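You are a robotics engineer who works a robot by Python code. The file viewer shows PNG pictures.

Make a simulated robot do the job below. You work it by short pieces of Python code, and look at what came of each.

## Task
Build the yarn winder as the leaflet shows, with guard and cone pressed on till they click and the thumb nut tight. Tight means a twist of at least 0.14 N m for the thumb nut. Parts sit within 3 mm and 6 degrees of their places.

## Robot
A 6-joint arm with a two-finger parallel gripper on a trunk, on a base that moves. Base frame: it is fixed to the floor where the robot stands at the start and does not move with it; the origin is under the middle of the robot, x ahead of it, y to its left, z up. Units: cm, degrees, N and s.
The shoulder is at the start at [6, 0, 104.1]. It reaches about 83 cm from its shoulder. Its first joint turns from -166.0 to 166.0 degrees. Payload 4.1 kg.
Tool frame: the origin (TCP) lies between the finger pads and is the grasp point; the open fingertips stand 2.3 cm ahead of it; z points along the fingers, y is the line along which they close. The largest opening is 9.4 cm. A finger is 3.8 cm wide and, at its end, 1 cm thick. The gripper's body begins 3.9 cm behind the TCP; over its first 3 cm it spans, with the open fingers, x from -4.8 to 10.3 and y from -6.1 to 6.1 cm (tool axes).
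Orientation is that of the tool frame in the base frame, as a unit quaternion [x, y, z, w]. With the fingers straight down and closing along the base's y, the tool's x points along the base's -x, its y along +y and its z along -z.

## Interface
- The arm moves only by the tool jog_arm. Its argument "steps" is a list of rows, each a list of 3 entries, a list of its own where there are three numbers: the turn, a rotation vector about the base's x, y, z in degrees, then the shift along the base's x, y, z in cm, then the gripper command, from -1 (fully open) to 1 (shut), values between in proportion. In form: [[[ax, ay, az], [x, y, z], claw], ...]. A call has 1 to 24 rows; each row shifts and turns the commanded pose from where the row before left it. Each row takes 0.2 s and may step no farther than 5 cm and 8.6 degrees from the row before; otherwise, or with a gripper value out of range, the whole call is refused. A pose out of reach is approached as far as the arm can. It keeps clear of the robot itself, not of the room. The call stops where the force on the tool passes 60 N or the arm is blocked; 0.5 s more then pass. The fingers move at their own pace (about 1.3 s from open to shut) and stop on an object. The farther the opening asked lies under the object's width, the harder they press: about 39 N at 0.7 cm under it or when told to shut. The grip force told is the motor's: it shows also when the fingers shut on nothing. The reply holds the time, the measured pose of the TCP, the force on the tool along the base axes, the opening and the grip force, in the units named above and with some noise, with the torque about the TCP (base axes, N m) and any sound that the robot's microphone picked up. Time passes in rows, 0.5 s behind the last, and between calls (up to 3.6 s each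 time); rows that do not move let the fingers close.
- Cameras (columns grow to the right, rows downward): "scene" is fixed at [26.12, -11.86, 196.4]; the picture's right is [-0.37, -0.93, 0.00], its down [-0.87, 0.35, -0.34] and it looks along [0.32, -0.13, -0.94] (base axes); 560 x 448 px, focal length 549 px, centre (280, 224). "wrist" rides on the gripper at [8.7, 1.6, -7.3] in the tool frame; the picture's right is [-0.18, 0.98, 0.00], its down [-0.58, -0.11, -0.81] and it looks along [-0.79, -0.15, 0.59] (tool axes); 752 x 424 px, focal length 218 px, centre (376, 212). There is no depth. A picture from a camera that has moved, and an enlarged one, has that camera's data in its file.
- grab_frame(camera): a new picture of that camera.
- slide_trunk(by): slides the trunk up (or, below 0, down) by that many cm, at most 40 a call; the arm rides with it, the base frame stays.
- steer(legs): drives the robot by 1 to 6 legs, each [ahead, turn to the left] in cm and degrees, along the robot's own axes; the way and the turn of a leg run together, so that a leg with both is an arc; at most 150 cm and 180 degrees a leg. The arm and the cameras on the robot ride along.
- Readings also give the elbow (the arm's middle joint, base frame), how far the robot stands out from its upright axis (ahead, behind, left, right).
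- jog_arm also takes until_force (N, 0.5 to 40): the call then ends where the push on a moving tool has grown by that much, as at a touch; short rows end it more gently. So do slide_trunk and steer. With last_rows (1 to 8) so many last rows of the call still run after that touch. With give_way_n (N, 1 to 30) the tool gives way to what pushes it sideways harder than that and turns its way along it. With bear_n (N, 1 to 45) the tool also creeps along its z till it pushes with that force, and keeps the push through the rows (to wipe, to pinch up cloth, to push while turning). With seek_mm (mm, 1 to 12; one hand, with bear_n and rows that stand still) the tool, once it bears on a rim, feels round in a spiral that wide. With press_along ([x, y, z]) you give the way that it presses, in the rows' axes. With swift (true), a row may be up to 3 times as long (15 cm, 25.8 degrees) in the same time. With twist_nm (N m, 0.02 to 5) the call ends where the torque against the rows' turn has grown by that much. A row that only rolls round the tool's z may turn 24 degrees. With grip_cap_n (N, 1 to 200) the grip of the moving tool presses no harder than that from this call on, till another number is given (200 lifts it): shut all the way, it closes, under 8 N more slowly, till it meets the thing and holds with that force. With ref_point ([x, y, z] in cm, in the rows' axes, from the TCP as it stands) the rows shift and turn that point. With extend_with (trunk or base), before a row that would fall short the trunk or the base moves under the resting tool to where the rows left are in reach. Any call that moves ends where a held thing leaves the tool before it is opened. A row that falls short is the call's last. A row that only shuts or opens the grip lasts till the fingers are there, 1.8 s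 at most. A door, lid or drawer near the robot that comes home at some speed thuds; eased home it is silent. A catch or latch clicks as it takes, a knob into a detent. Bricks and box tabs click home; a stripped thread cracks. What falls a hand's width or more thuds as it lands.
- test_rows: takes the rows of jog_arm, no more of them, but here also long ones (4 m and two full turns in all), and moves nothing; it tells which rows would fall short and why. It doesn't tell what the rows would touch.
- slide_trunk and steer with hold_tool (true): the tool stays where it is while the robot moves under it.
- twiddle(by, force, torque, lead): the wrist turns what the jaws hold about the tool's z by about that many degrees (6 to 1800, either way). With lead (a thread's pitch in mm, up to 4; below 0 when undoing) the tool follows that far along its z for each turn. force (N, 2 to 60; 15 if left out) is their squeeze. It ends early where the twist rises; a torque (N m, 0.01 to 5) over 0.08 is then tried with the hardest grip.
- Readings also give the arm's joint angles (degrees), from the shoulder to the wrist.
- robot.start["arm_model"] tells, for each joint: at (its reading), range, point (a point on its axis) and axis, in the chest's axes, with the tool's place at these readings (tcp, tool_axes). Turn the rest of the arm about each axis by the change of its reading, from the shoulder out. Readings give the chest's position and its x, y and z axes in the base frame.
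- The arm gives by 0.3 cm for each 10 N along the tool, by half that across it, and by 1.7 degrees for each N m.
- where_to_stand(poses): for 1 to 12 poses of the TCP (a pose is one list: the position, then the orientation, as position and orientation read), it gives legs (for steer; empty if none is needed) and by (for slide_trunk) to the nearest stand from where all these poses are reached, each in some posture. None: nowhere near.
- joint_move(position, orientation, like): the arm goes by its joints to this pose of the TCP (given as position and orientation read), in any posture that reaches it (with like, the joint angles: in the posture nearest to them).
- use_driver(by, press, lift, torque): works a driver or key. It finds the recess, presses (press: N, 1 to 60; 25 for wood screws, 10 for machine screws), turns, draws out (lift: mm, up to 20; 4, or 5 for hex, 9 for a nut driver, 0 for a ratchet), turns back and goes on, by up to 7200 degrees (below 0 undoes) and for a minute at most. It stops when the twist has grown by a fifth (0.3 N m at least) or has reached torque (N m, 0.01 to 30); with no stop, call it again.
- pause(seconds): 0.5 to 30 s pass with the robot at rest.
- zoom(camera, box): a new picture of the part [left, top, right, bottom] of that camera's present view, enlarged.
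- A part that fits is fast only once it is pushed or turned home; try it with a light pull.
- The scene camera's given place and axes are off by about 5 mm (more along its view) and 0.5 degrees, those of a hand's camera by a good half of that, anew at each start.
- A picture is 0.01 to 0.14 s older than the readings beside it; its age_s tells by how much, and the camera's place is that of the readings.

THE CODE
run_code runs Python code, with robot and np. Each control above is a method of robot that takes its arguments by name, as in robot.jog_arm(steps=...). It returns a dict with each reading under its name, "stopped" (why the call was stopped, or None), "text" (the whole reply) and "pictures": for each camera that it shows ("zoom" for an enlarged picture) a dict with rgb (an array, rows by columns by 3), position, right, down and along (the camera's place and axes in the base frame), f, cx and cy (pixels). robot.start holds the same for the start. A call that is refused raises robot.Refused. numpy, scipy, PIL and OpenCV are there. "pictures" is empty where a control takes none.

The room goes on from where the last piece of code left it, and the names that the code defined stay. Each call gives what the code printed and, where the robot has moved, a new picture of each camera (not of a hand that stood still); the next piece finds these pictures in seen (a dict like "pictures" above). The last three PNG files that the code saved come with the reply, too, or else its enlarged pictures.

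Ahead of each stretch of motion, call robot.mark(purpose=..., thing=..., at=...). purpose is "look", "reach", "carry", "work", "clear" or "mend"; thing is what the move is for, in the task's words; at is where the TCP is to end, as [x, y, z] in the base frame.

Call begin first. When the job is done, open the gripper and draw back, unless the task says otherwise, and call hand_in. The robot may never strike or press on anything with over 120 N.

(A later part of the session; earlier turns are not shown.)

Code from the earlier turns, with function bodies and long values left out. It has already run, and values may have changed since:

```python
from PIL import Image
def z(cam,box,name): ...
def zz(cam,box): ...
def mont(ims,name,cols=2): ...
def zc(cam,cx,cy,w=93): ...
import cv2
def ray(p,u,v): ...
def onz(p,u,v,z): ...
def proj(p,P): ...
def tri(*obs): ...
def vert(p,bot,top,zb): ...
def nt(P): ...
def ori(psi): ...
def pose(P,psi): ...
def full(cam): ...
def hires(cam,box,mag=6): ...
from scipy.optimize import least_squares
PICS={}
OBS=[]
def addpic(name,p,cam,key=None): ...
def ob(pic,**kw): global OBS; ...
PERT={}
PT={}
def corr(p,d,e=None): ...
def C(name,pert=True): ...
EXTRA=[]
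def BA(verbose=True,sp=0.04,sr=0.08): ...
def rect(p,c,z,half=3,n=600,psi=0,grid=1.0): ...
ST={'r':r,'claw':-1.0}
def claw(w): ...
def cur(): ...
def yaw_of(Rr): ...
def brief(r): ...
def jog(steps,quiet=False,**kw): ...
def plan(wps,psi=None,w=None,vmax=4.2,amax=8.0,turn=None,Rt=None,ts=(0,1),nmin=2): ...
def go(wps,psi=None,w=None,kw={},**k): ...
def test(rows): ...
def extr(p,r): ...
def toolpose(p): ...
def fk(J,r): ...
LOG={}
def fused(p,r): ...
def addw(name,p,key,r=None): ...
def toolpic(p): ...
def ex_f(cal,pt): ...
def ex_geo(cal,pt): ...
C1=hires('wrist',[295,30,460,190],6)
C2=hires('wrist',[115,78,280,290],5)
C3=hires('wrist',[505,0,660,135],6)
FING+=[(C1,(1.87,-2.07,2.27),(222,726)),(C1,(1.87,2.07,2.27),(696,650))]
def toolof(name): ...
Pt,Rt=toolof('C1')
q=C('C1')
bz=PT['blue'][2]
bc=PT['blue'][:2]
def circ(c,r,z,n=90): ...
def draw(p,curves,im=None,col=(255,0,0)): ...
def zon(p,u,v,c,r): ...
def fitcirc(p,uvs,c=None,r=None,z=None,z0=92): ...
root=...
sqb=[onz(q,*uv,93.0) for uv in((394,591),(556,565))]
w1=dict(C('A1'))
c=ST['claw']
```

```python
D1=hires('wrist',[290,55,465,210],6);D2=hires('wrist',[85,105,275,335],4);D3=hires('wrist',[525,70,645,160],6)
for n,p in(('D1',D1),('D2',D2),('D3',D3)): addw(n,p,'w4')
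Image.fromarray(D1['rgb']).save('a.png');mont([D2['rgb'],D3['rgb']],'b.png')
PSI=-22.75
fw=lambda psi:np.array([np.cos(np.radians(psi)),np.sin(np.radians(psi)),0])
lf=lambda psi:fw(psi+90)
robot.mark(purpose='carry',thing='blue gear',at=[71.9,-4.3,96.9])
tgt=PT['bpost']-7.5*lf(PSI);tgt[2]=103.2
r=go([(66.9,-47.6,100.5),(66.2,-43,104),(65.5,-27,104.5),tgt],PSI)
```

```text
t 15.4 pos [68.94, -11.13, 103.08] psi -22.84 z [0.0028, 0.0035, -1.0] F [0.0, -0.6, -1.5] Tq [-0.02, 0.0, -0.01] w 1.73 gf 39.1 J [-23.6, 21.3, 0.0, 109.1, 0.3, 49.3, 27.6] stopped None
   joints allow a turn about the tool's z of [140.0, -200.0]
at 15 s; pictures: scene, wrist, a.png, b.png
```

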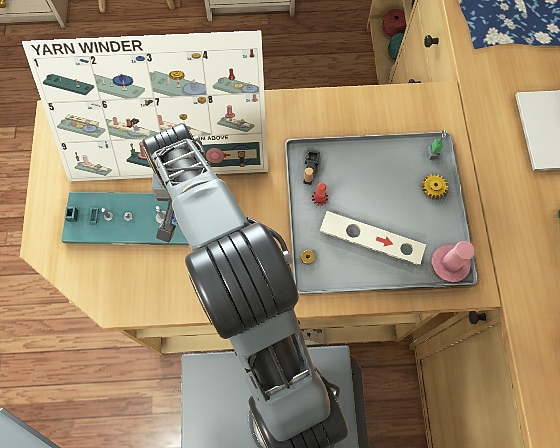

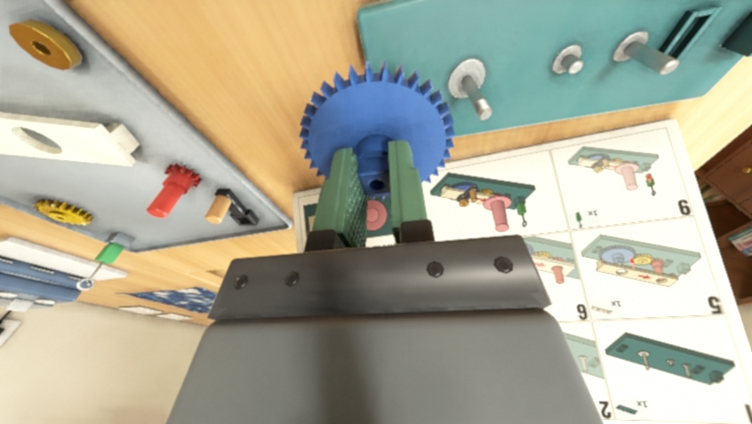

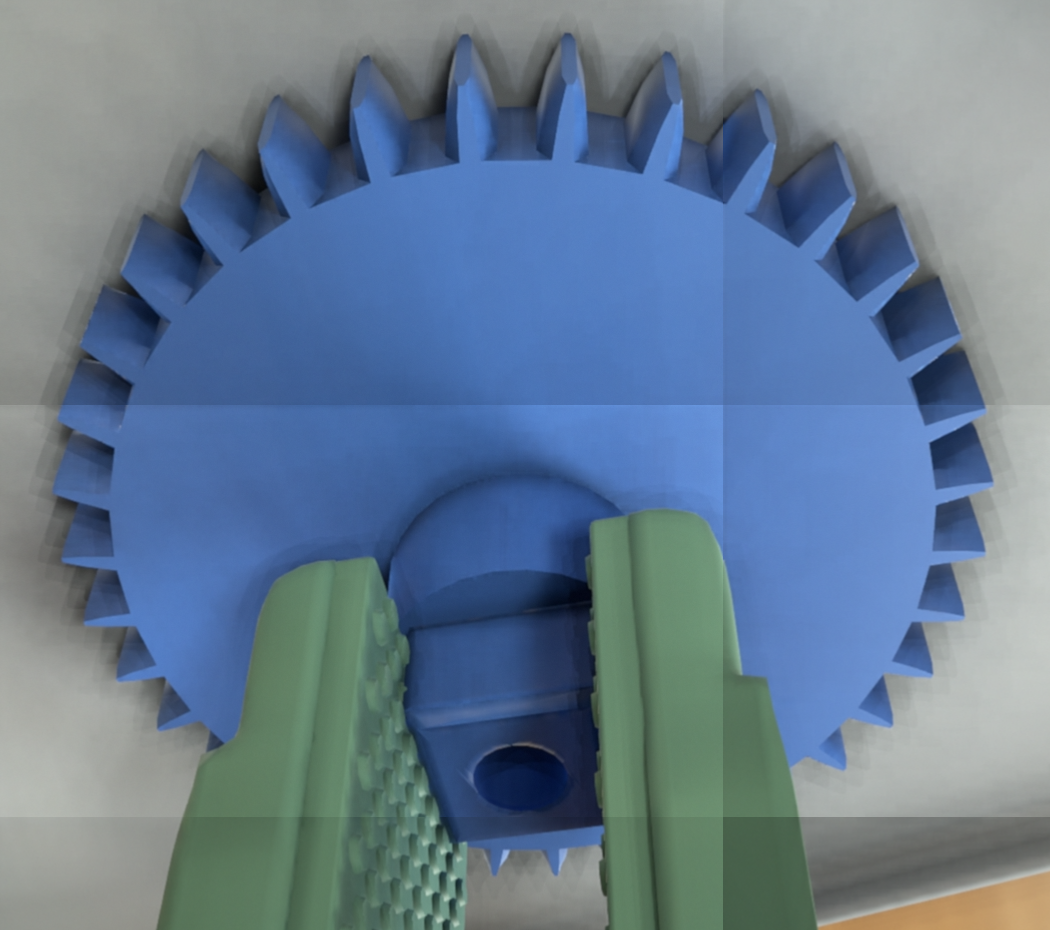

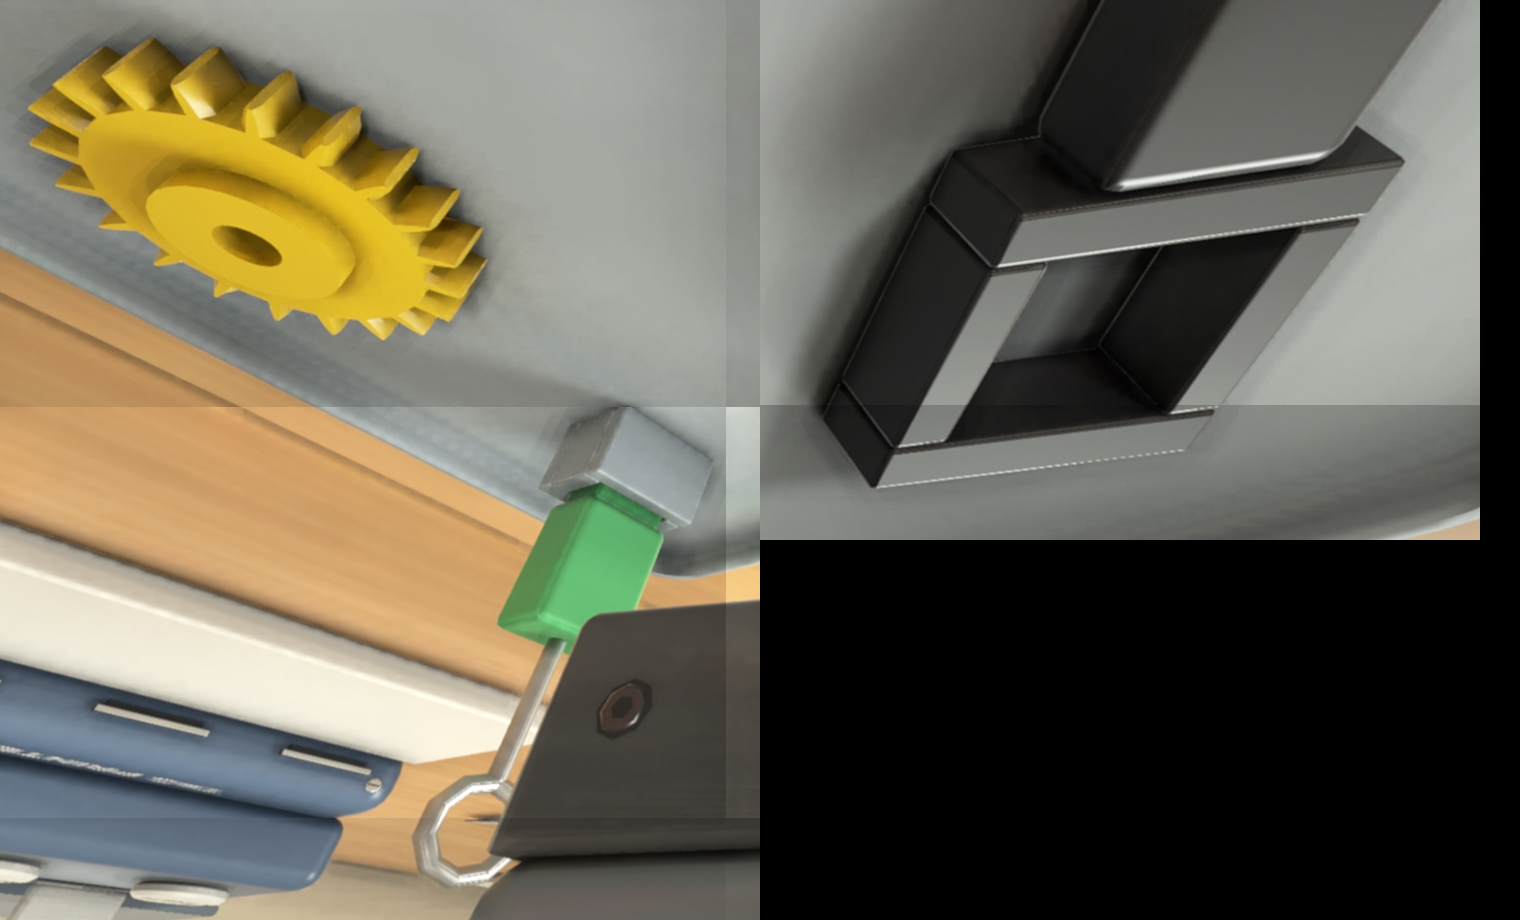

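```python
ob('D1',blue=(521,778));ob('D2',yel=(247,245),guide=(556,640));ob('D3',ck1=(117,487),ck2=(263,218),ck3=(644,160),ck4=(428,449))
E1=hires('wrist',[290,45,510,210],6);E2=hires('wrist',[540,0,752,100],6);E3=hires('wrist',[0,10,270,240],4)
for n,p in(('E1',E1),('E2',E2),('E3',E3)): addw(n,p,'w5')
Image.fromarray(E1['rgb']).save('a.png');Image.fromarray(E2['rgb']).save('b.png');Image.fromarray(E3['rgb']).save('c.png')
```

```text
at 15 s; pictures: a.png, b.png, c.png
```

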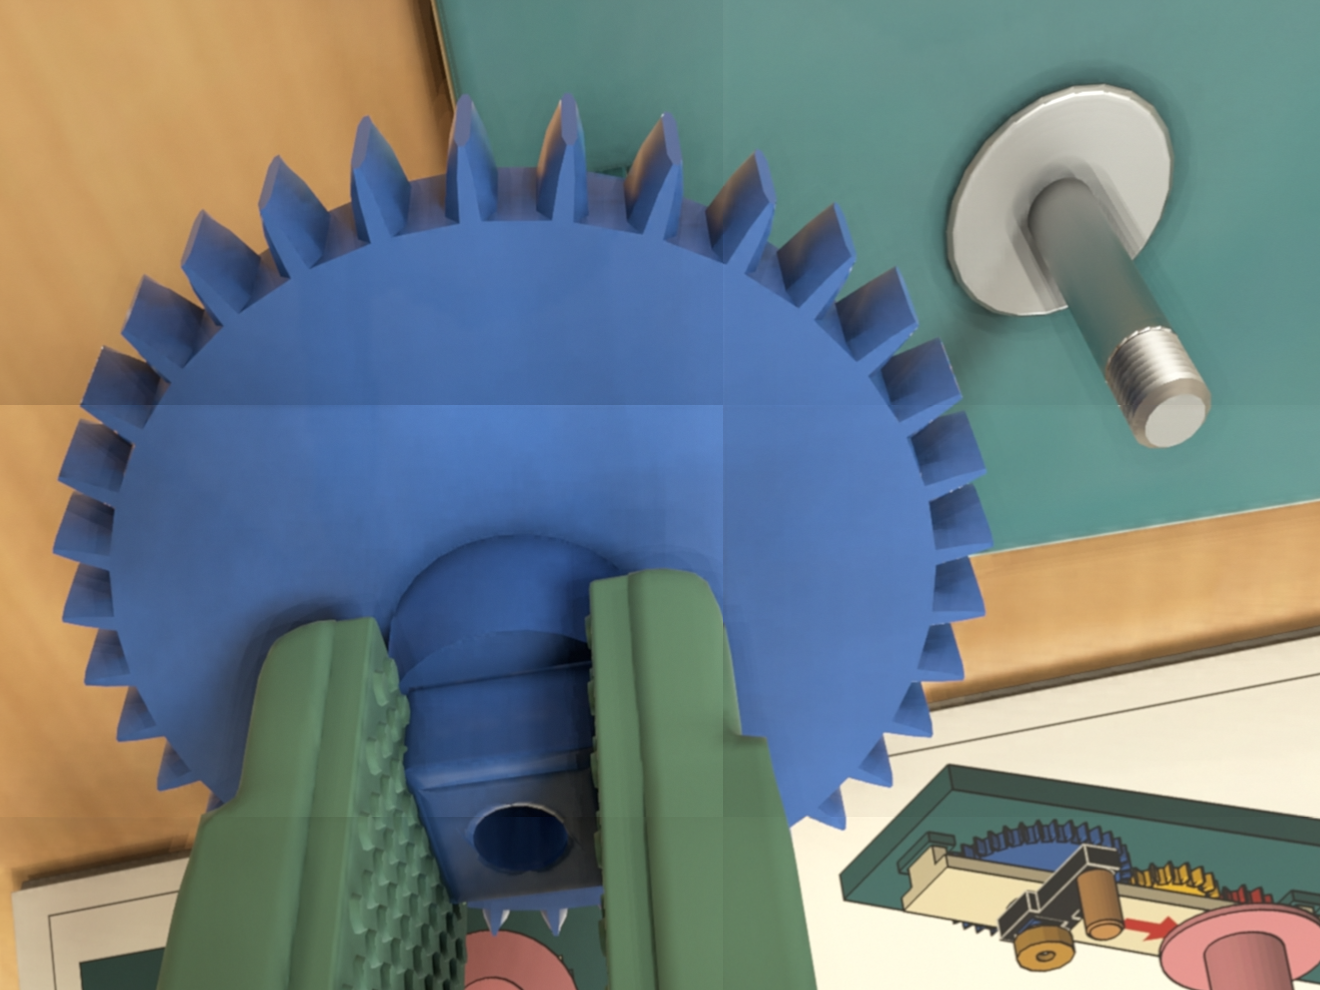

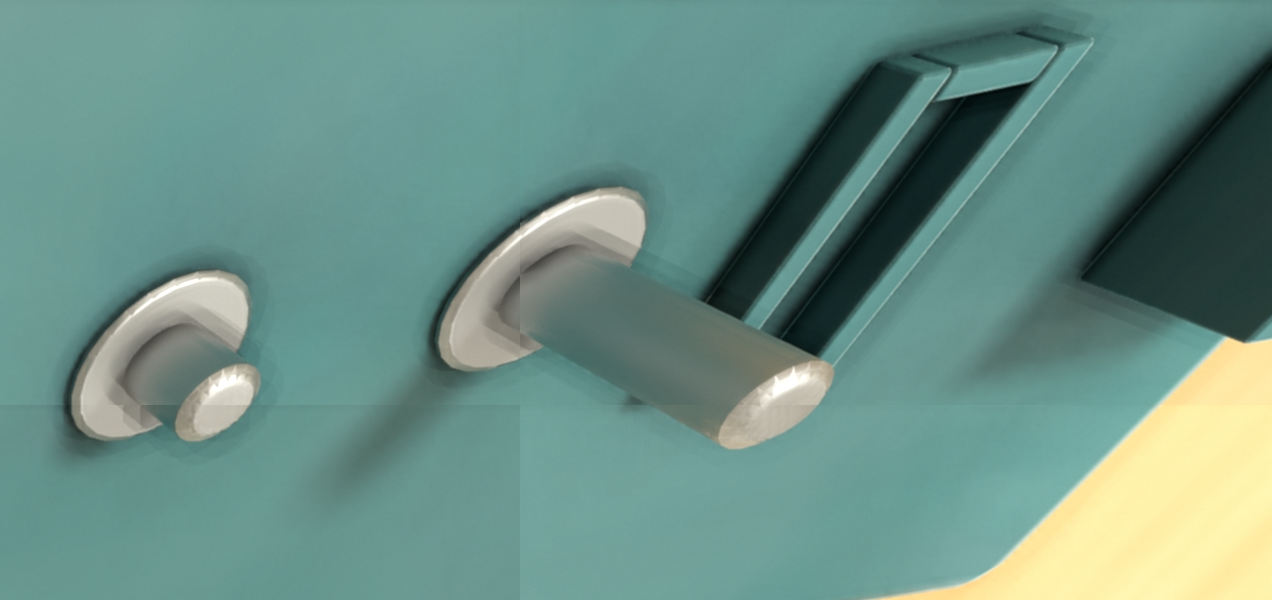

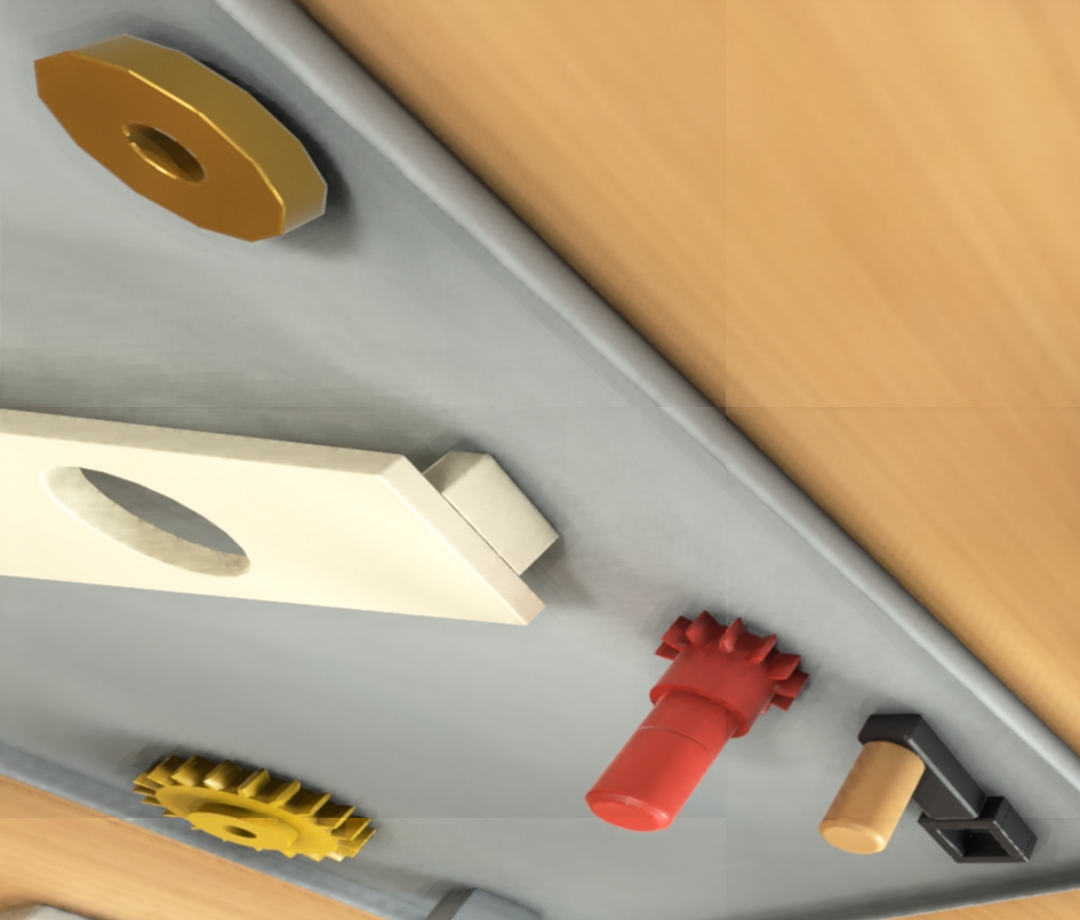

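```python
def cen(name,uvs,z):
    q=C(name);c,r_,z_,e=fitcirc(q,uvs,z=z);uv=proj(q,[c[0],c[1],z]);print(name,'r %.3f err %.3f'%(r_,e),uv);return uv
ob('E1',bpost=(1174,420),bwash=cen('E1',[(1100,90),(1171,160),(1165,205),(1140,252),(1055,312),(1000,314),(958,270),(954,230),(970,180),(1010,128),(1050,100),(1145,108)],91.75))
ob('E2',ypost=(222,406),rpost=(783,408),ywash=cen('E2',[(215,275),(248,300),(245,335),(150,432),(105,440),(78,410),(85,375),(120,325),(165,290)],91.75),rwash=cen('E2',[(620,192),(646,215),(638,250),(530,352),(480,371),(447,350),(455,315),(500,255),(560,210)],91.75))
ob('E3',nut=cen('E3',[(124,128),(135,123),(170,137),(197,160),(206,178),(195,184),(160,171),(132,148)],91.87),gc1=(381,477),gc2=(526,626),red=(624,817),knob=(851,841),yel=(239,832),gh1=cen('E3',[(42,476),(70,466),(150,488),(220,530),(250,565),(225,577),(140,555),(70,515)],92.89))
def ex_d(cal,pt):
    return [(np.linalg.norm(pt['bwash']-pt['ywash'])-7)/.02,(np.linalg.norm(pt['rwash']-pt['ywash'])-4)/.02]
BA(sp=.07,sr=.1)
print(np.linalg.norm(PT['bwash']-PT['ywash']),np.linalg.norm(PT['rwash']-PT['ywash']),np.degrees(np.arctan2(*(PT['rwash']-PT['bwash'])[1::-1])))
Pt,Rt=toolof('D1');print('blue in tool (D1)',Rt.inv().apply(PT['blue']-Pt))
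Pt,Rt=toolof('E1');print('tcp',Pt,yaw_of(Rt),Rt.apply([0,0,1]).round(4).tolist(),'post in tool',Rt.inv().apply(PT['bpost']-Pt),Rt.inv().apply(PT['bwash']-Pt))
q=toolpic(E1)
rootE=[(520,222),(425,232),(612,229),(340,257),(700,253),(265,293),(785,293),(115,515),(932,520),(113,580),(935,585),(150,420),(895,412),(140,700),(910,695)]
print(fitcirc(q,rootE,r=4.19,z0=4),fitcirc(q,rootE,z=4.0))
print(onz(q,520,838,1.25))
```

```text
E1 r 1.358 err 0.029 [1059.97  210.86]
E2 r 0.870 err 0.014 [161.67 361.69]
E2 r 0.857 err 0.030 [543.87 285.02]
E3 r 0.460 err 0.015 [165.17 154.4 ]
E3 r 1.510 err 0.036 [149.45 524.92]
wrist [ 0.04 -0.11  0.08  0.09 -0.3  -0.02] +- [0.03 0.04 0.09 0.1  0.09 0.11]
scene [-0.02  0.38  0.45  0.09 -0.01 -0.07] +- [0.28 0.29 0.18 0.15 0.14 0.1 ]
nut [ 53.08 -28.61  92.02] +- [0.07 0.06 0.1 ] 4
yel [ 57.58 -59.22  91.98] +- [0.07 0.07 0.11] 7
gh1 [ 54.39 -38.9   93.05] +- [0.07 0.06 0.1 ] 3
gh2 [ 47.03 -47.06  93.05] +- [0.08 0.06 0.1 ] 3
gc1 [ 57.02 -32.78  93.04] +- [0.07 0.06 0.1 ] 4
gc3 [ 46.48 -50.94  93.05] +- [0.08 0.07 0.1 ] 3
gc4 [ 43.21 -47.98  93.04] +- [0.08 0.07 0.1 ] 3
gc2 [ 60.21 -35.67  93.06] +- [0.07 0.07 0.1 ] 3
cone [ 41.54 -54.68  99.52] +- [0.09 0.08 0.15] 2
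guide [ 64.64 -62.56  95.54] +- [0.08 0.08 0.11] 4
bpost [71.73 -4.52 96.93] +- [0.11 0.07 0.12] 3
bwash [71.73 -4.51 91.98] +- [0.11 0.07 0.14] 3
ypost [74.42  1.94 93.3 ] +- [0.12 0.09 0.14] 3
ywash [74.43  1.93 91.98] +- [0.12 0.09 0.14] 3
rpost [75.95  5.62 95.46] +- [0.13 0.1  0.13] 2
rwash [75.96  5.62 91.98] +- [0.13 0.1  0.14] 2
blue [ 66.99 -47.77  94.27] +- [0.09 0.08 0.13] 4
red [ 64.13 -36.02  96.7 ] +- [0.07 0.06 0.1 ] 3
knob [ 68.84 -35.28  95.14] +- [0.08 0.06 0.1 ] 3
ck1 [ 73.57 -40.06  91.76] +- [0.09 0.06 0.11] 4
ck2 [ 71.21 -38.56  91.77] +- [0.08 0.06 0.11] 4
ck3 [ 72.71 -36.21  91.76] +- [0.09 0.06 0.11] 4
ck4 [ 75.11 -37.7   91.76] +- [0.09 0.06 0.11] 4
  big ('A1', 'gc2', 756.0, 507.0) [-2.03  0.15]
  big ('s_crank', 'knob', 238.0, 172.0) [-0.4  2.6]
6.989277005432114 3.9866259460531515 67.3358701921587
blue in tool (D1) [ 0.06 -0.01  1.17]
tcp [ 68.84 -11.03 103.11] -22.94045737317619 [0.0038, 0.004, -1.0] post in tool [-0.11  7.09  6.22] [-0.09  7.07 11.17]
(array([-0.01,  0.01]), 4.19, np.float64(3.887802863226318), 0.02858534017477954) (array([-0.1 , -0.01]), np.float64(4.232296878244802), 4.0, 0.028871777675747445)
[-0.03 -0.03  1.25]
at 15 s; pictures: none, as the robot has not moved
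```

```python
PSI=-22.7
def moveby(d,rot=(0,0,0),n=None,c=None,**kw):
    d=np.array(d,float);rot=np.array(rot,float);c=ST['claw'] if c is None else c
    n=n or max(1,int(np.ceil(max(np.linalg.norm(d)/2.0,np.linalg.norm(rot)/5))))
    k=np.arange(n);v=np.minimum(np.minimum((k+1)/2,(n-k)/2.5),1);v=v/v.sum()
    return jog([[rot*a,d*a,c] for a in v],**kw)
def delta(name,inhand,target,psi=None,Rn=None):
    """shift and turn that bring the tool-frame point 'inhand' to 'target' with the hand level"""
    Pt,Rt=toolof(name)
    if Rn is None: Rn=ori(yaw_of(Rt) if psi is None else psi)
    return np.array(target)-Rn.apply(inhand)-Pt,(Rn*Rt.inv()).as_rotvec(degrees=True)
d,rot=delta('E1',[0.01,0,4.9],PT['bpost']+[0,0,.55],PSI);print(d,rot)
r=moveby(d,rot*[.7,.7,1])
F1=hires('wrist',[440,10,752,140],5);addw('F1',F1,'w6');Image.fromarray(F1['rgb']).save('a.png')
```

```text
[ 2.9   6.51 -0.73] [-0.23  0.22  0.24]
t 16.5 pos [71.72, -4.48, 102.45] psi -22.60 z [0.0, 0.0, -1.0] F [-0.4, 0.1, -0.8] Tq [-0.02, 0.02, 0.03] w 1.73 gf 39.0 J [-31.3, 27.9, 0.0, 100.0, 0.0, 52.0, 35.1] stopped None
   joints allow a turn about the tool's z of [130.0, -200.0]
at 17 s; pictures: scene, wrist, a.png
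```

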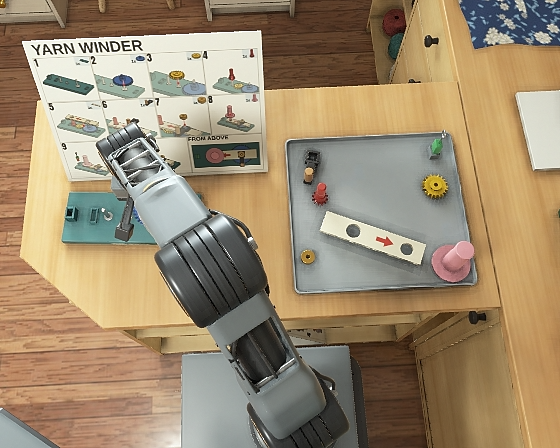

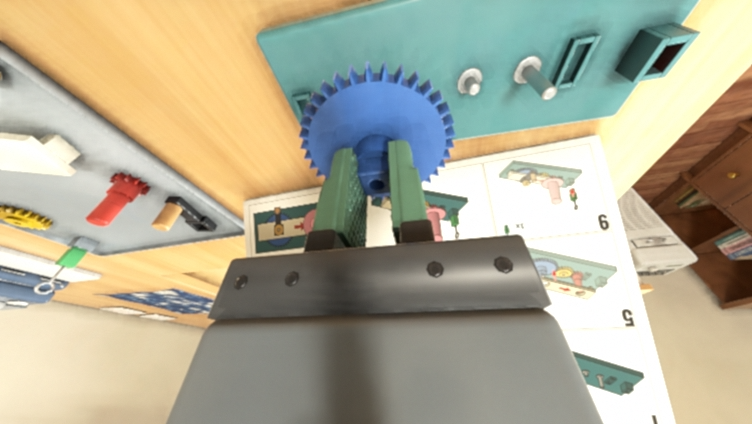

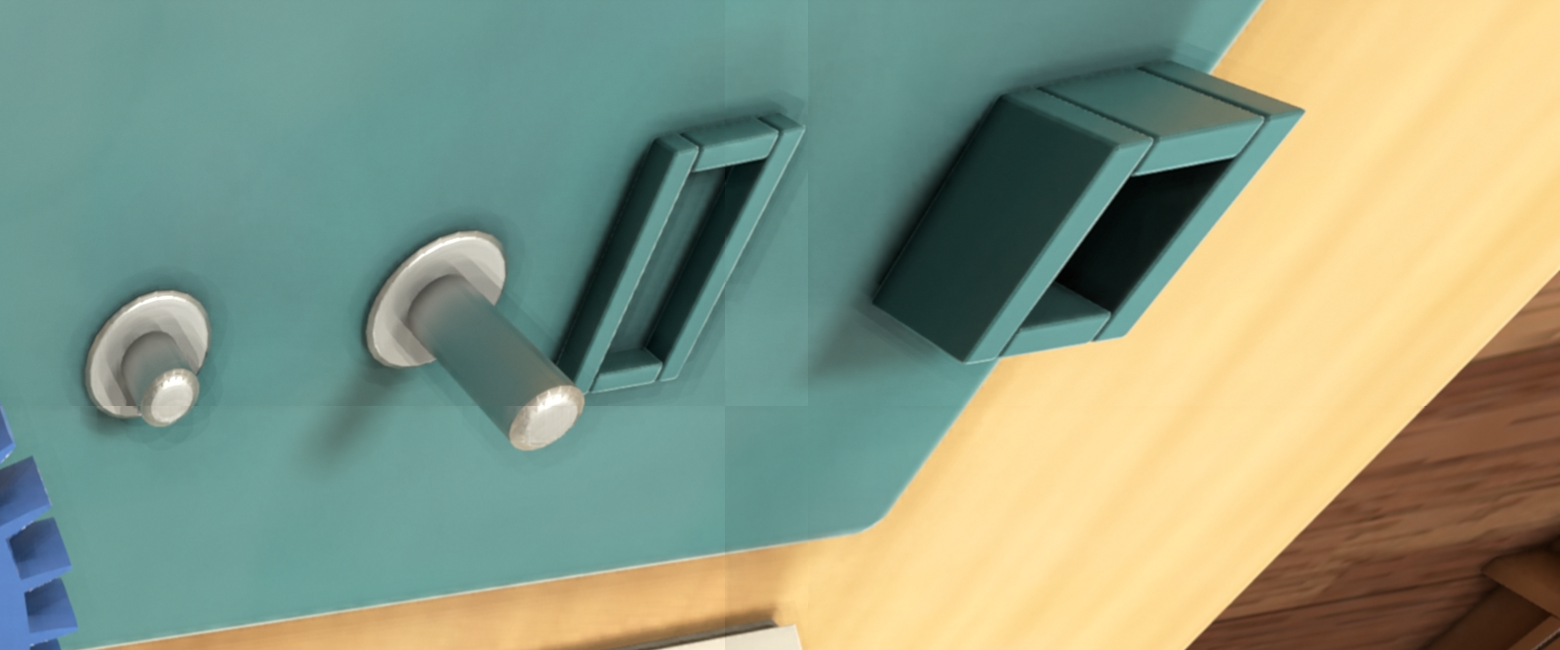

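```python
ob('F1',ypost=(173,400),rpost=(551,422),ywash=cen('F1',[(165,293),(200,305),(209,335),(200,368),(135,415),(105,414),(89,385),(95,345),(125,307)],91.98),rwash=cen('F1',[(470,233),(500,245),(506,272),(496,302),(430,361),(395,366),(370,342),(380,300),(420,252)],91.98))
# slot L top outer corners: near-right(1), near-left(2), far-left(3); socket the same, far-right(4)
ob('F1',sl1=(670,151),sl2=(805,127),sl3=(675,379),so1=(1118,146),so2=(1304,111),so3=(1125,336),so4=(966,363))
ob('E2',sl1=(919,75),sl2=(1094,39))
ob('s_baseL',sl1=(292,256),sl2=(237,256),sl3=(251,155),sl4=(303,156),so1=(130,227),so2=(65,225),so3=(78,145),so4=(142,146))
def ex_geo2(cal,pt):
    o=[]
    for g in(('sl1','sl2','sl3','sl4','sr1','sr2','sr3','sr4'),('so1','so2','so3','so4')):
        g=[k for k in g if k in pt]
        for k in g[1:]: o.append((pt[k][2]-pt[g[0]][2])/.02)
    return o
EXTRA[:]=[ex_f,ex_geo,ex_d,ex_geo2]
BA(sp=.07,sr=.1,verbose=['bpost','bwash','ypost','ywash','rpost','rwash','sl1','sl2','sl3','so1','so2','so3','so4'])
Pt,Rt=toolof('F1');print('tcp',Pt,yaw_of(Rt),Rt.apply([0,0,1]).round(4).tolist(),'post in tool',Rt.inv().apply(PT['bpost']-Pt),Rt.inv().apply(PT['bwash']-Pt))
Pt,Rt=toolof('D1');print('blue in tool (D1)',Rt.inv().apply(PT['blue']-Pt))
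```

```text
F1 r 0.867 err 0.040 [147.23 357.28]
F1 r 0.861 err 0.024 [436.63 302.74]
wrist [ 0.03 -0.11  0.07  0.08 -0.26 -0.04] +- [0.03 0.04 0.09 0.1  0.09 0.09]
scene [-0.    0.38  0.34  0.08 -0.03 -0.1 ] +- [0.25 0.29 0.15 0.15 0.13 0.08]
bpost [71.73 -4.45 96.91] +- [0.09 0.07 0.11] 3
bwash [71.73 -4.45 91.94] +- [0.09 0.07 0.12] 3
ypost [74.42  2.02 93.27] +- [0.09 0.07 0.11] 4
ywash [74.43  2.02 91.94] +- [0.09 0.07 0.12] 4
rpost [75.96  5.71 95.45] +- [0.09 0.07 0.11] 3
rwash [75.96  5.71 91.94] +- [0.09 0.07 0.12] 3
sl1 [75.32  8.24 92.37] +- [0.1  0.08 0.13] 3
sl2 [75.94  9.63 92.36] +- [0.1  0.09 0.13] 3
sl3 [78.79  8.46 92.37] +- [0.11 0.09 0.13] 2
so1 [77.25 11.97 93.77] +- [0.1  0.09 0.13] 2
so2 [77.97 13.66 93.76] +- [0.11 0.09 0.13] 2
so3 [80.22 12.74 93.77] +- [0.11 0.09 0.13] 2
so4 [79.51 11.06 93.77] +- [0.11 0.09 0.13] 2
  big ('s_crank', 'knob', 238.0, 172.0) [-0.33  2.64]
tcp [ 71.75  -4.57 102.47] -22.56672561678027 [0.0011, -0.0008, -1.0] post in tool [0.07 0.11 5.56] [ 0.08  0.11 10.52]
blue in tool (D1) [ 0.06 -0.    1.17]
at 17 s; pictures: none, as the robot has not moved
```

```python
d,rot=delta('F1',[0.03,0,4.9],PT['bpost']);print(d,rot)
c=ST['claw'];Z3=[0,0,0]
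rows=[[Z3,[d[0]*.85,d[1]*.85,-.25],c]]+[[Z3,[0,0,-.2],c]]*5+[[Z3,[0,0,-.5],c]]*8+[[Z3,[0,0,-.15],c]]*5
r=jog(rows,until_force=5)
```

```text
[ 0.01  0.11 -0.66] [ 0.05  0.06 -0.  ]
t 18.8 pos [71.92, -4.4, 100.58] psi -22.60 z [0.0, 0.0, -1.0] F [-0.8, -0.6, 0.5] Tq [-0.02, 0.02, -0.05] w 1.73 gf 39.6 J [-31.4, 29.8, 0.0, 100.6, 0.0, 49.6, 35.3] stopped stopped in row 9: the force on the tool changed by as much as was asked; the commanded pose now lies on the row's line, as far along as the tool got
   joints allow a turn about the tool's z of [130.0, -200.0]
   stopped in row 9 the force on the tool changed by as much as was asked; the commanded pose now lies on the row's line, as far along as the tool got
at 19 s; pictures: scene, wrist
```

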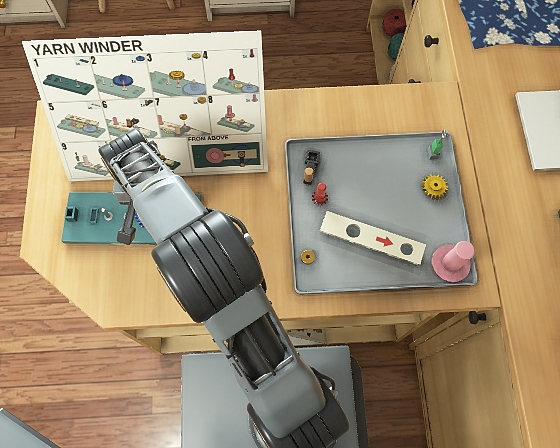

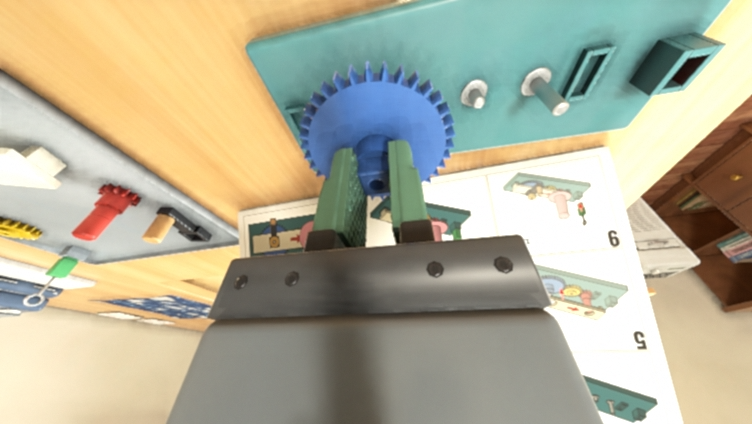

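```python
G1=hires('wrist',[440,15,752,145],5);addw('G1',G1,'w7');Image.fromarray(G1['rgb']).save('a.png')
G2=hires('wrist',[290,45,510,210],6)
mont([E1['rgb'][::2,::2],G2['rgb'][::2,::2]],'b.png')
print(toolpose(G1)[0],fk(ST['r']['joint angles'],ST['r']),fk(LOG['w6']['joint angles'],LOG['w6']))
def track(src,dst,names,half=28,search=25):
    """find features of picture src in picture dst, by warping on the feature's level plane"""
    a=C(src);b=C(dst);out={}
    for n in names:
        o=[o for o in OBS if o[0]==src and o[1]==n][0];P=onz(a,o[2],o[3],PT[n][2]);uv0=proj(b,P)
        s=np.arange(-half,half+1);U,V=np.meshgrid(uv0[0]+s,uv0[1]+s)
        D=b['along']+b['right']*((U-b['cx'])/b['f'])[...,None]+b['down']*((V-b['cy'])/b['f'])[...,None]
        X=b['position']+D*((P[2]-b['position'][2])/D[...,2])[...,None]
        m=(proj(a,X)-.5).astype(np.float32);tpl=cv2.remap(a['rgb'],m[...,0],m[...,1],cv2.INTER_LINEAR)
        s=np.arange(-half-search,half+search+1);U,V=np.meshgrid(uv0[0]+s-.5,uv0[1]+s-.5)
        win=cv2.remap(b['rgb'],U.astype(np.float32),V.astype(np.float32),cv2.INTER_LINEAR,borderMode=cv2.BORDER_REPLICATE)
        sc=cv2.matchTemplate(win,tpl,cv2.TM_CCOEFF_NORMED);j,i=np.unravel_index(sc.argmax(),sc.shape)
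        print(n,(uv0+[i-search,j-search]).round(1),'shift',i-search,j-search,'score %.2f'%sc.max())
        if sc.max()>.75: out[n]=uv0+[i-search,j-search]
    ob(dst,**out)
track('F1','G1',['ypost','rpost','sl1','sl2','sl3','so1','so2','so3','so4'])
BA(sp=.07,sr=.1,verbose=['bpost'])
Pt,Rt=toolof('G1');print('tcp',Pt,yaw_of(Rt),Rt.apply([0,0,1]).round(4).tolist(),'post in tool',Rt.inv().apply(PT['bpost']-Pt),Rt.inv().apply(PT['bwash']-Pt))
```

```text
[ 71.79  -4.49 100.76] [ 71.65  -4.52 100.62] [ 71.66  -4.61 102.46]
ypost [197.3 441.7] shift 2 4 score 0.99
rpost [609.  474.6] shift 0 4 score 0.97
sl1 [735.5 181.5] shift -1 6 score 0.98
sl2 [881.9 157.1] shift -2 7 score 0.97
sl3 [731.1 416.4] shift -1 4 score 0.97
so1 [1227.4  181.7] shift -5 7 score 1.00
so2 [1432.5  145.5] shift -6 8 score 0.99
so3 [1222.   378.3] shift -4 5 score 1.00
so4 [1048.4  406.3] shift -4 5 score 0.87
wrist [ 0.03 -0.11  0.07  0.08 -0.27 -0.02] +- [0.03 0.04 0.09 0.1  0.09 0.09]
scene [-0.03  0.36  0.31  0.07 -0.02 -0.07] +- [0.25 0.29 0.14 0.15 0.12 0.07]
bpost [71.77 -4.44 96.89] +- [0.08 0.06 0.11] 3
  big ('s_crank', 'knob', 238.0, 172.0) [-0.36  2.65]
tcp [ 71.81  -4.45 100.67] -22.560073514709668 [0.0011, 0.0003, -1.0] post in tool [ 0.04 -0.02  3.78] [ 0.05 -0.02  8.74]
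at 19 s; pictures: a.png, b.png
```

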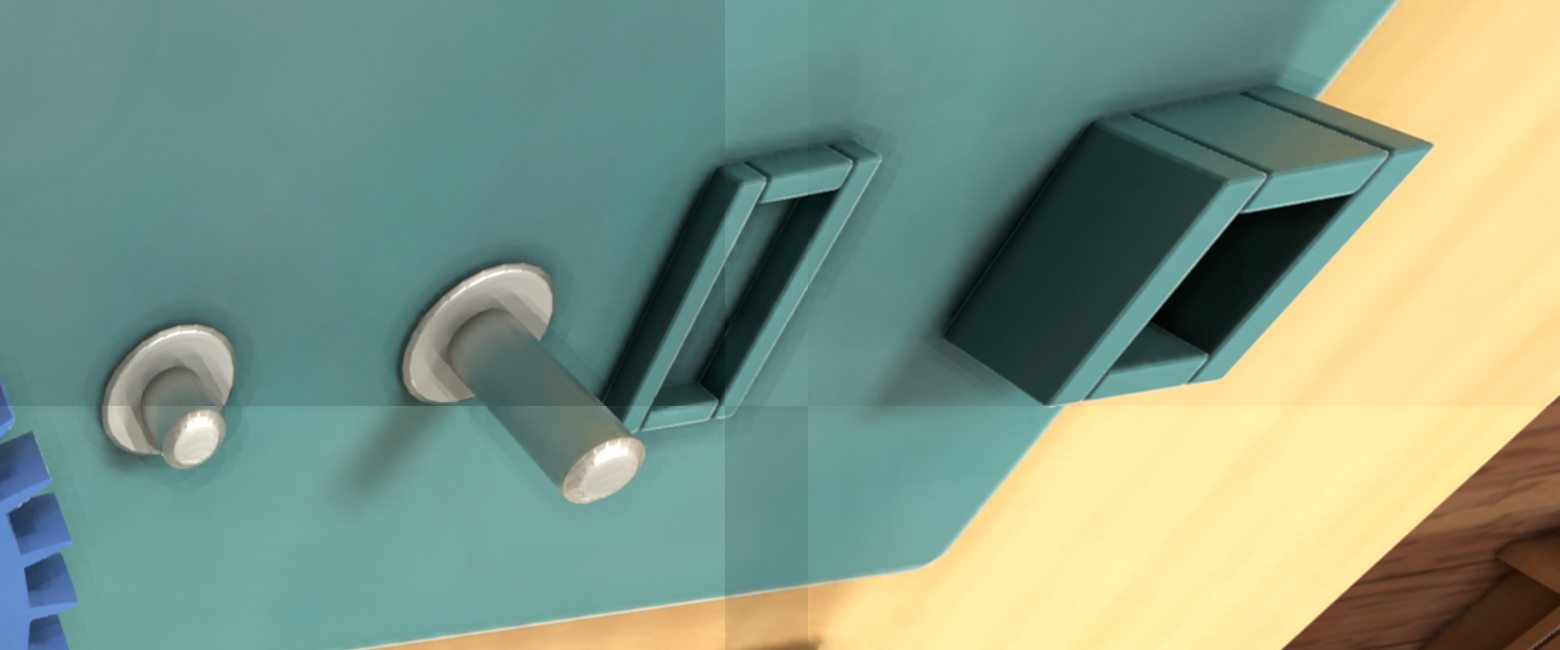

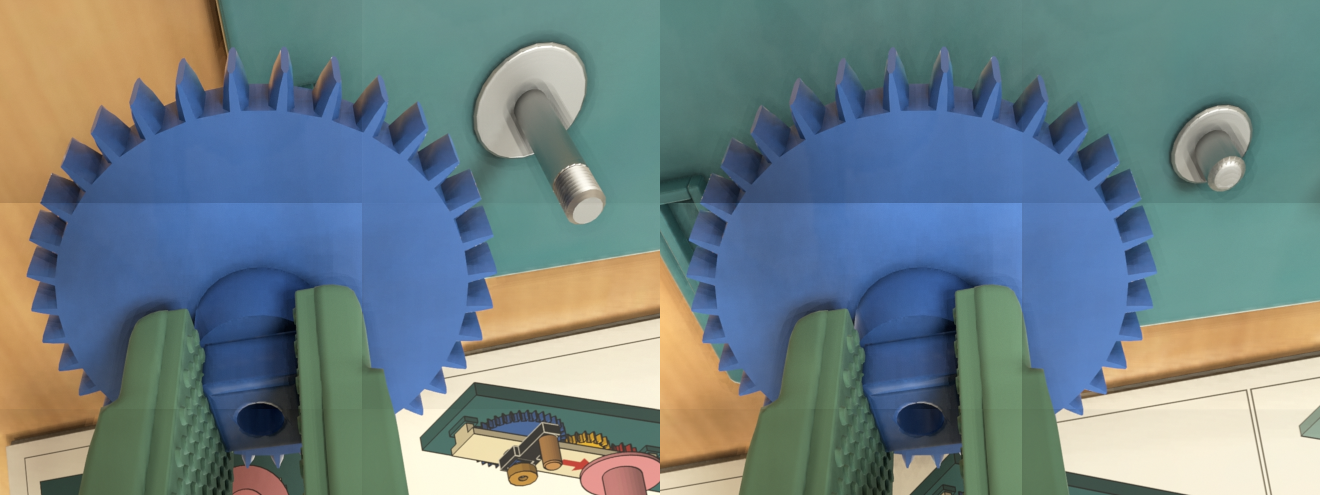

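```python
r=jog([[Z3,Z3,c]]*3,bear_n=8,seek_mm=1.5)
print(r['text'])
```

```text
t 25.1 pos [71.85, -4.36, 96.79] psi -22.60 z [-0.0027, -0.0035, -1.0] F [0.1, 0.0, 1.2] Tq [0.02, 0.0, 0.05] w 1.73 gf 39.1 J [-31.5, 34.0, 0.0, 101.3, -0.2, 44.9, 35.5] stopped stopped in row 3: it sank and bears again, or is held from two sides; the commanded pose is now the measured one
   mean force [-0.72, -0.06, 3.29]
   joints allow a turn about the tool's z of [130.0, -200.0]
   the tool went since the first touch [-0.03, 0.07, -3.79]
   stopped in row 3 it sank and bears again, or is held from two sides; the commanded pose is now the measured one
time: 25.1
position: [71.85, -4.36, 96.79]
orientation: [0.196, 0.981, -0.002, -0.001]
wrist_force: [0.1, 0.0, 1.2]
mean force: [-0.72, -0.06, 3.29]
wrist_torque: [0.02, 0.0, 0.05]
grip_width: 1.73
grip_force: 39.1
joint angles: [-31.5, 34.0, 0.0, 101.3, -0.2, 44.9, 35.5]
elbow: [46.16, -10.42, 136.05]
joints allow a turn about the tool's z of: [130.0, -200.0]
the tool went since the first touch: [-0.03, 0.07, -3.79]
trunk travel left (down, up): [-55.1, 3.9]
robot x, y, heading: [20.63, -12.76, -18.4]
stands out: [51.5, 25.5, 29.9, 26.8]
chest position: [20.43, -12.75, 112.09]
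chest axes: [[0.9466, -0.3224, 0.0], [0.3224, 0.9466, -0.0001], [0.0, 0.0001, 1.0]]
stopped in row 3: it sank and bears again, or is held from two sides; the commanded pose is now the measured one
at 25 s; pictures: scene, wrist
```

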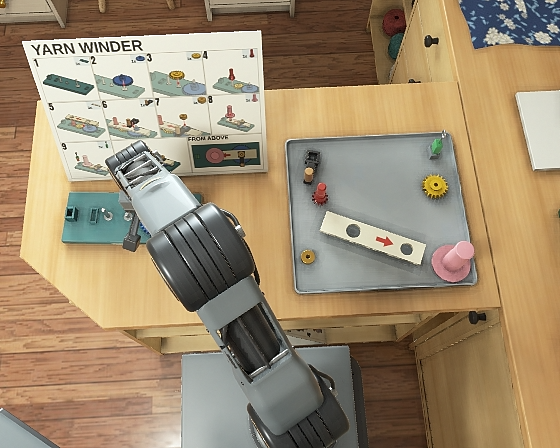

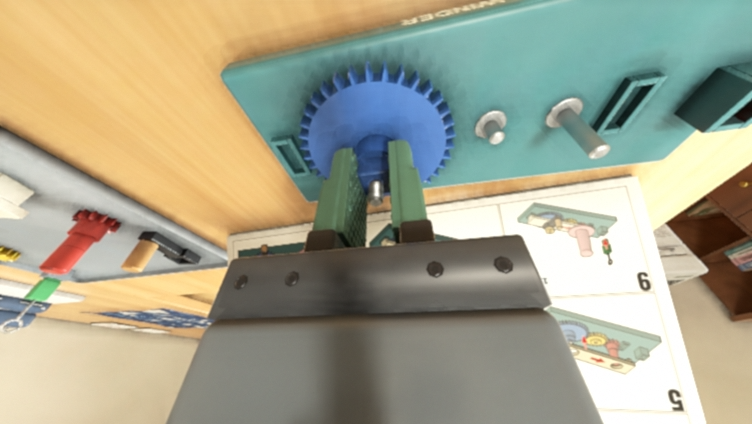

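```python
H1=hires('wrist',[440,55,752,185],5);H2=hires('wrist',[262,55,470,215],6);addw('H1',H1,'w8');addw('H2',H2,'w8')
Image.fromarray(H1['rgb']).save('a.png');Image.fromarray(H2['rgb']).save('b.png')
robot.mark(purpose='clear',thing='blue gear',at=[71.8,-4.4,102])
jog([[Z3,Z3,claw(3.6)]],quiet=True)
robot.mark(purpose='reach',thing='yellow gear',at=[57.6,-59.2,93.0])
P=PT['yel'];p0,_=cur()
rows=plan([(p0[0],p0[1],101),(70,-9,104.5),(60,-45,105),(P[0]-.2,P[1]+1,101),(P[0],P[1],96.5)],-15.6,7.0)
for i in range(3): rows[i][2]=claw(3.6)
print(len(rows));r=jog(rows)
```

```text
18
t 29.9 pos [57.65, -59.38, 96.49] psi -15.87 z [0.0003, 0.002, -1.0] F [1.1, 0.8, 0.1] Tq [-0.04, 0.04, 0.03] w 7.03 gf 0.0 J [36.2, 46.7, 0.0, 79.0, 0.2, 54.4, -39.3] stopped None
   joints allow a turn about the tool's z of [210.0, -130.0]
at 30 s; pictures: scene, wrist, a.png, b.png
```

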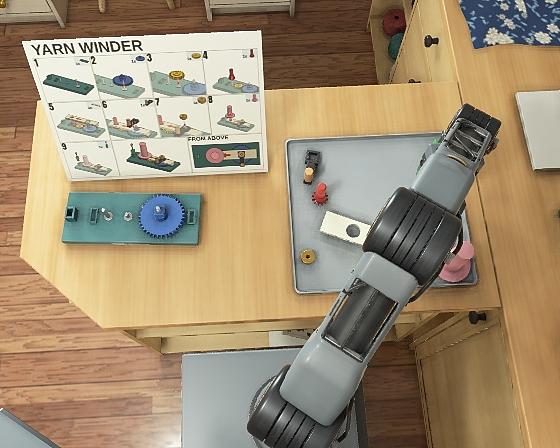

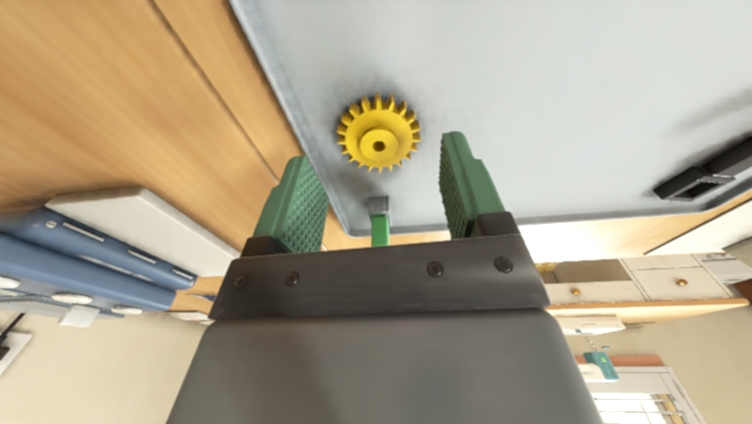

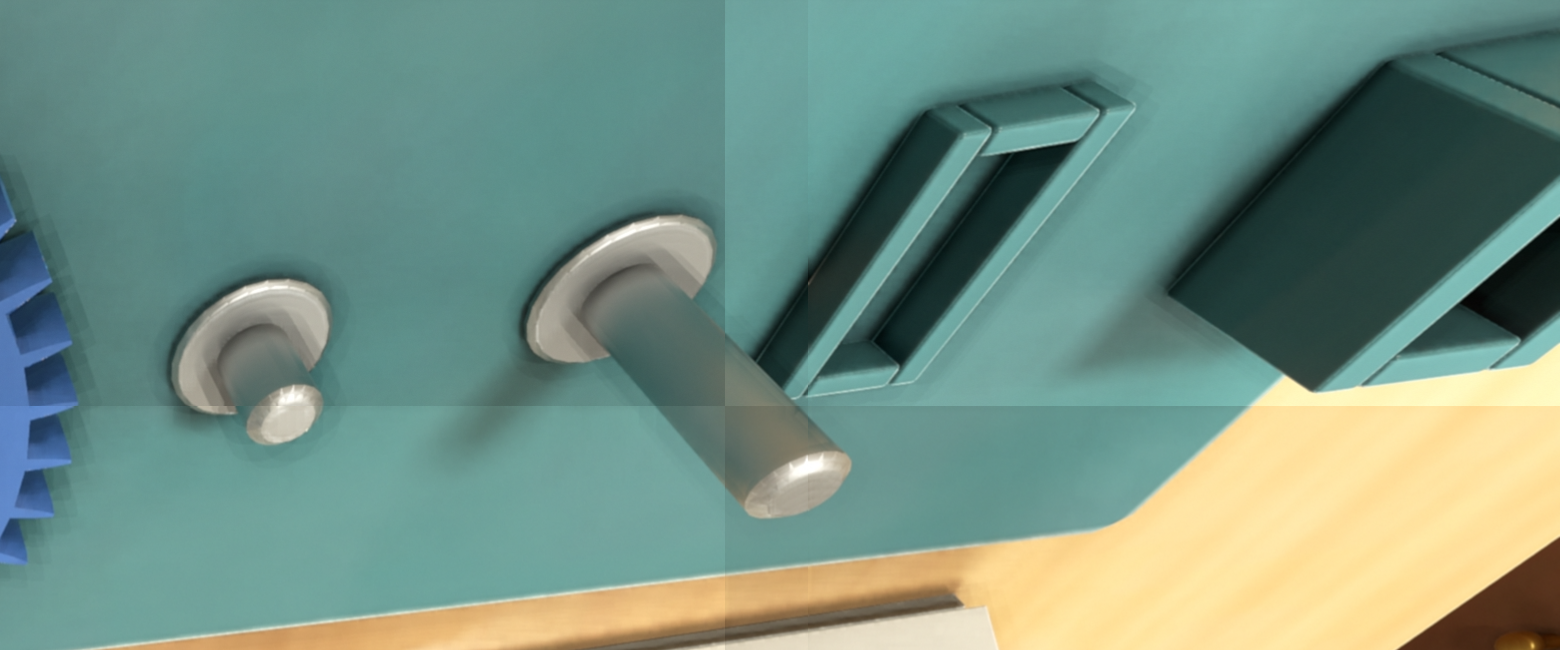

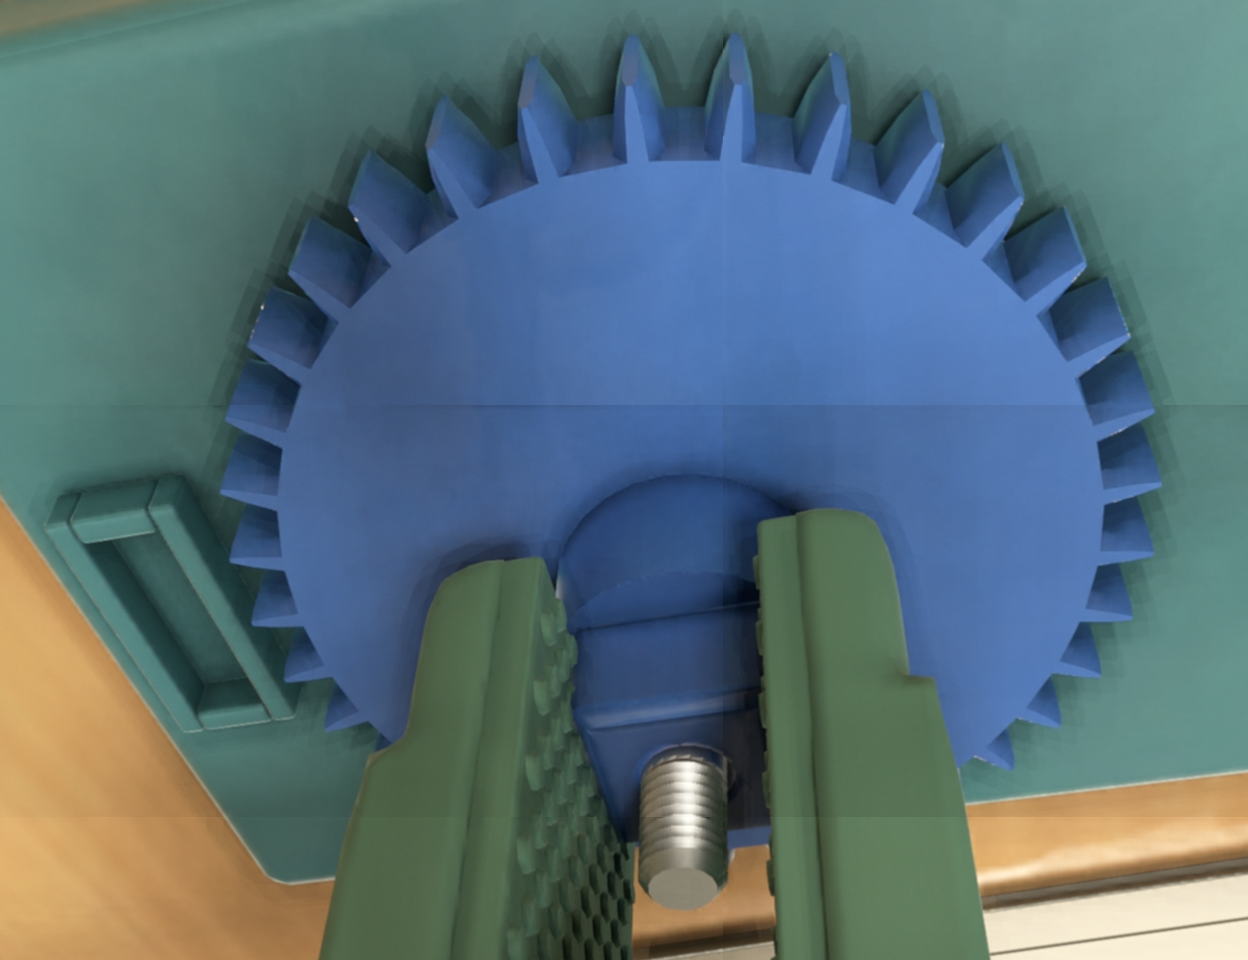

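```python
ob('H1',ypost=(286,419),rpost=(802,490),sl1=(961,131),sl2=(1135,105),sl3=(913,383),sl4=(787,397),so4=(1314,392))
ob('H2',bpost=(683,887),sr1=(47,527),sr2=(172,504),sr3=(293,719),sr4=(185,732))
ob('s_baseR',sr1=(453,266),sr2=(401,265),sr3=(407,166),sr4=(459,167))
I1=hires('wrist',[280,85,480,250],6);addw('I1',I1,'w9');I2=hires('wrist',[640,140,752,210],6);addw('I2',I2,'w9')
SB=zc('scene',150,218,93);addpic('SB',SB,'scene','S')
Image.fromarray(I1['rgb']).save('a.png');mont([I2['rgb'],rect(C('SB'),PT['bpost'],92.9,5.2,psi=PSI)],'b.png')
```

```text
at 30 s; pictures: a.png, b.png
```

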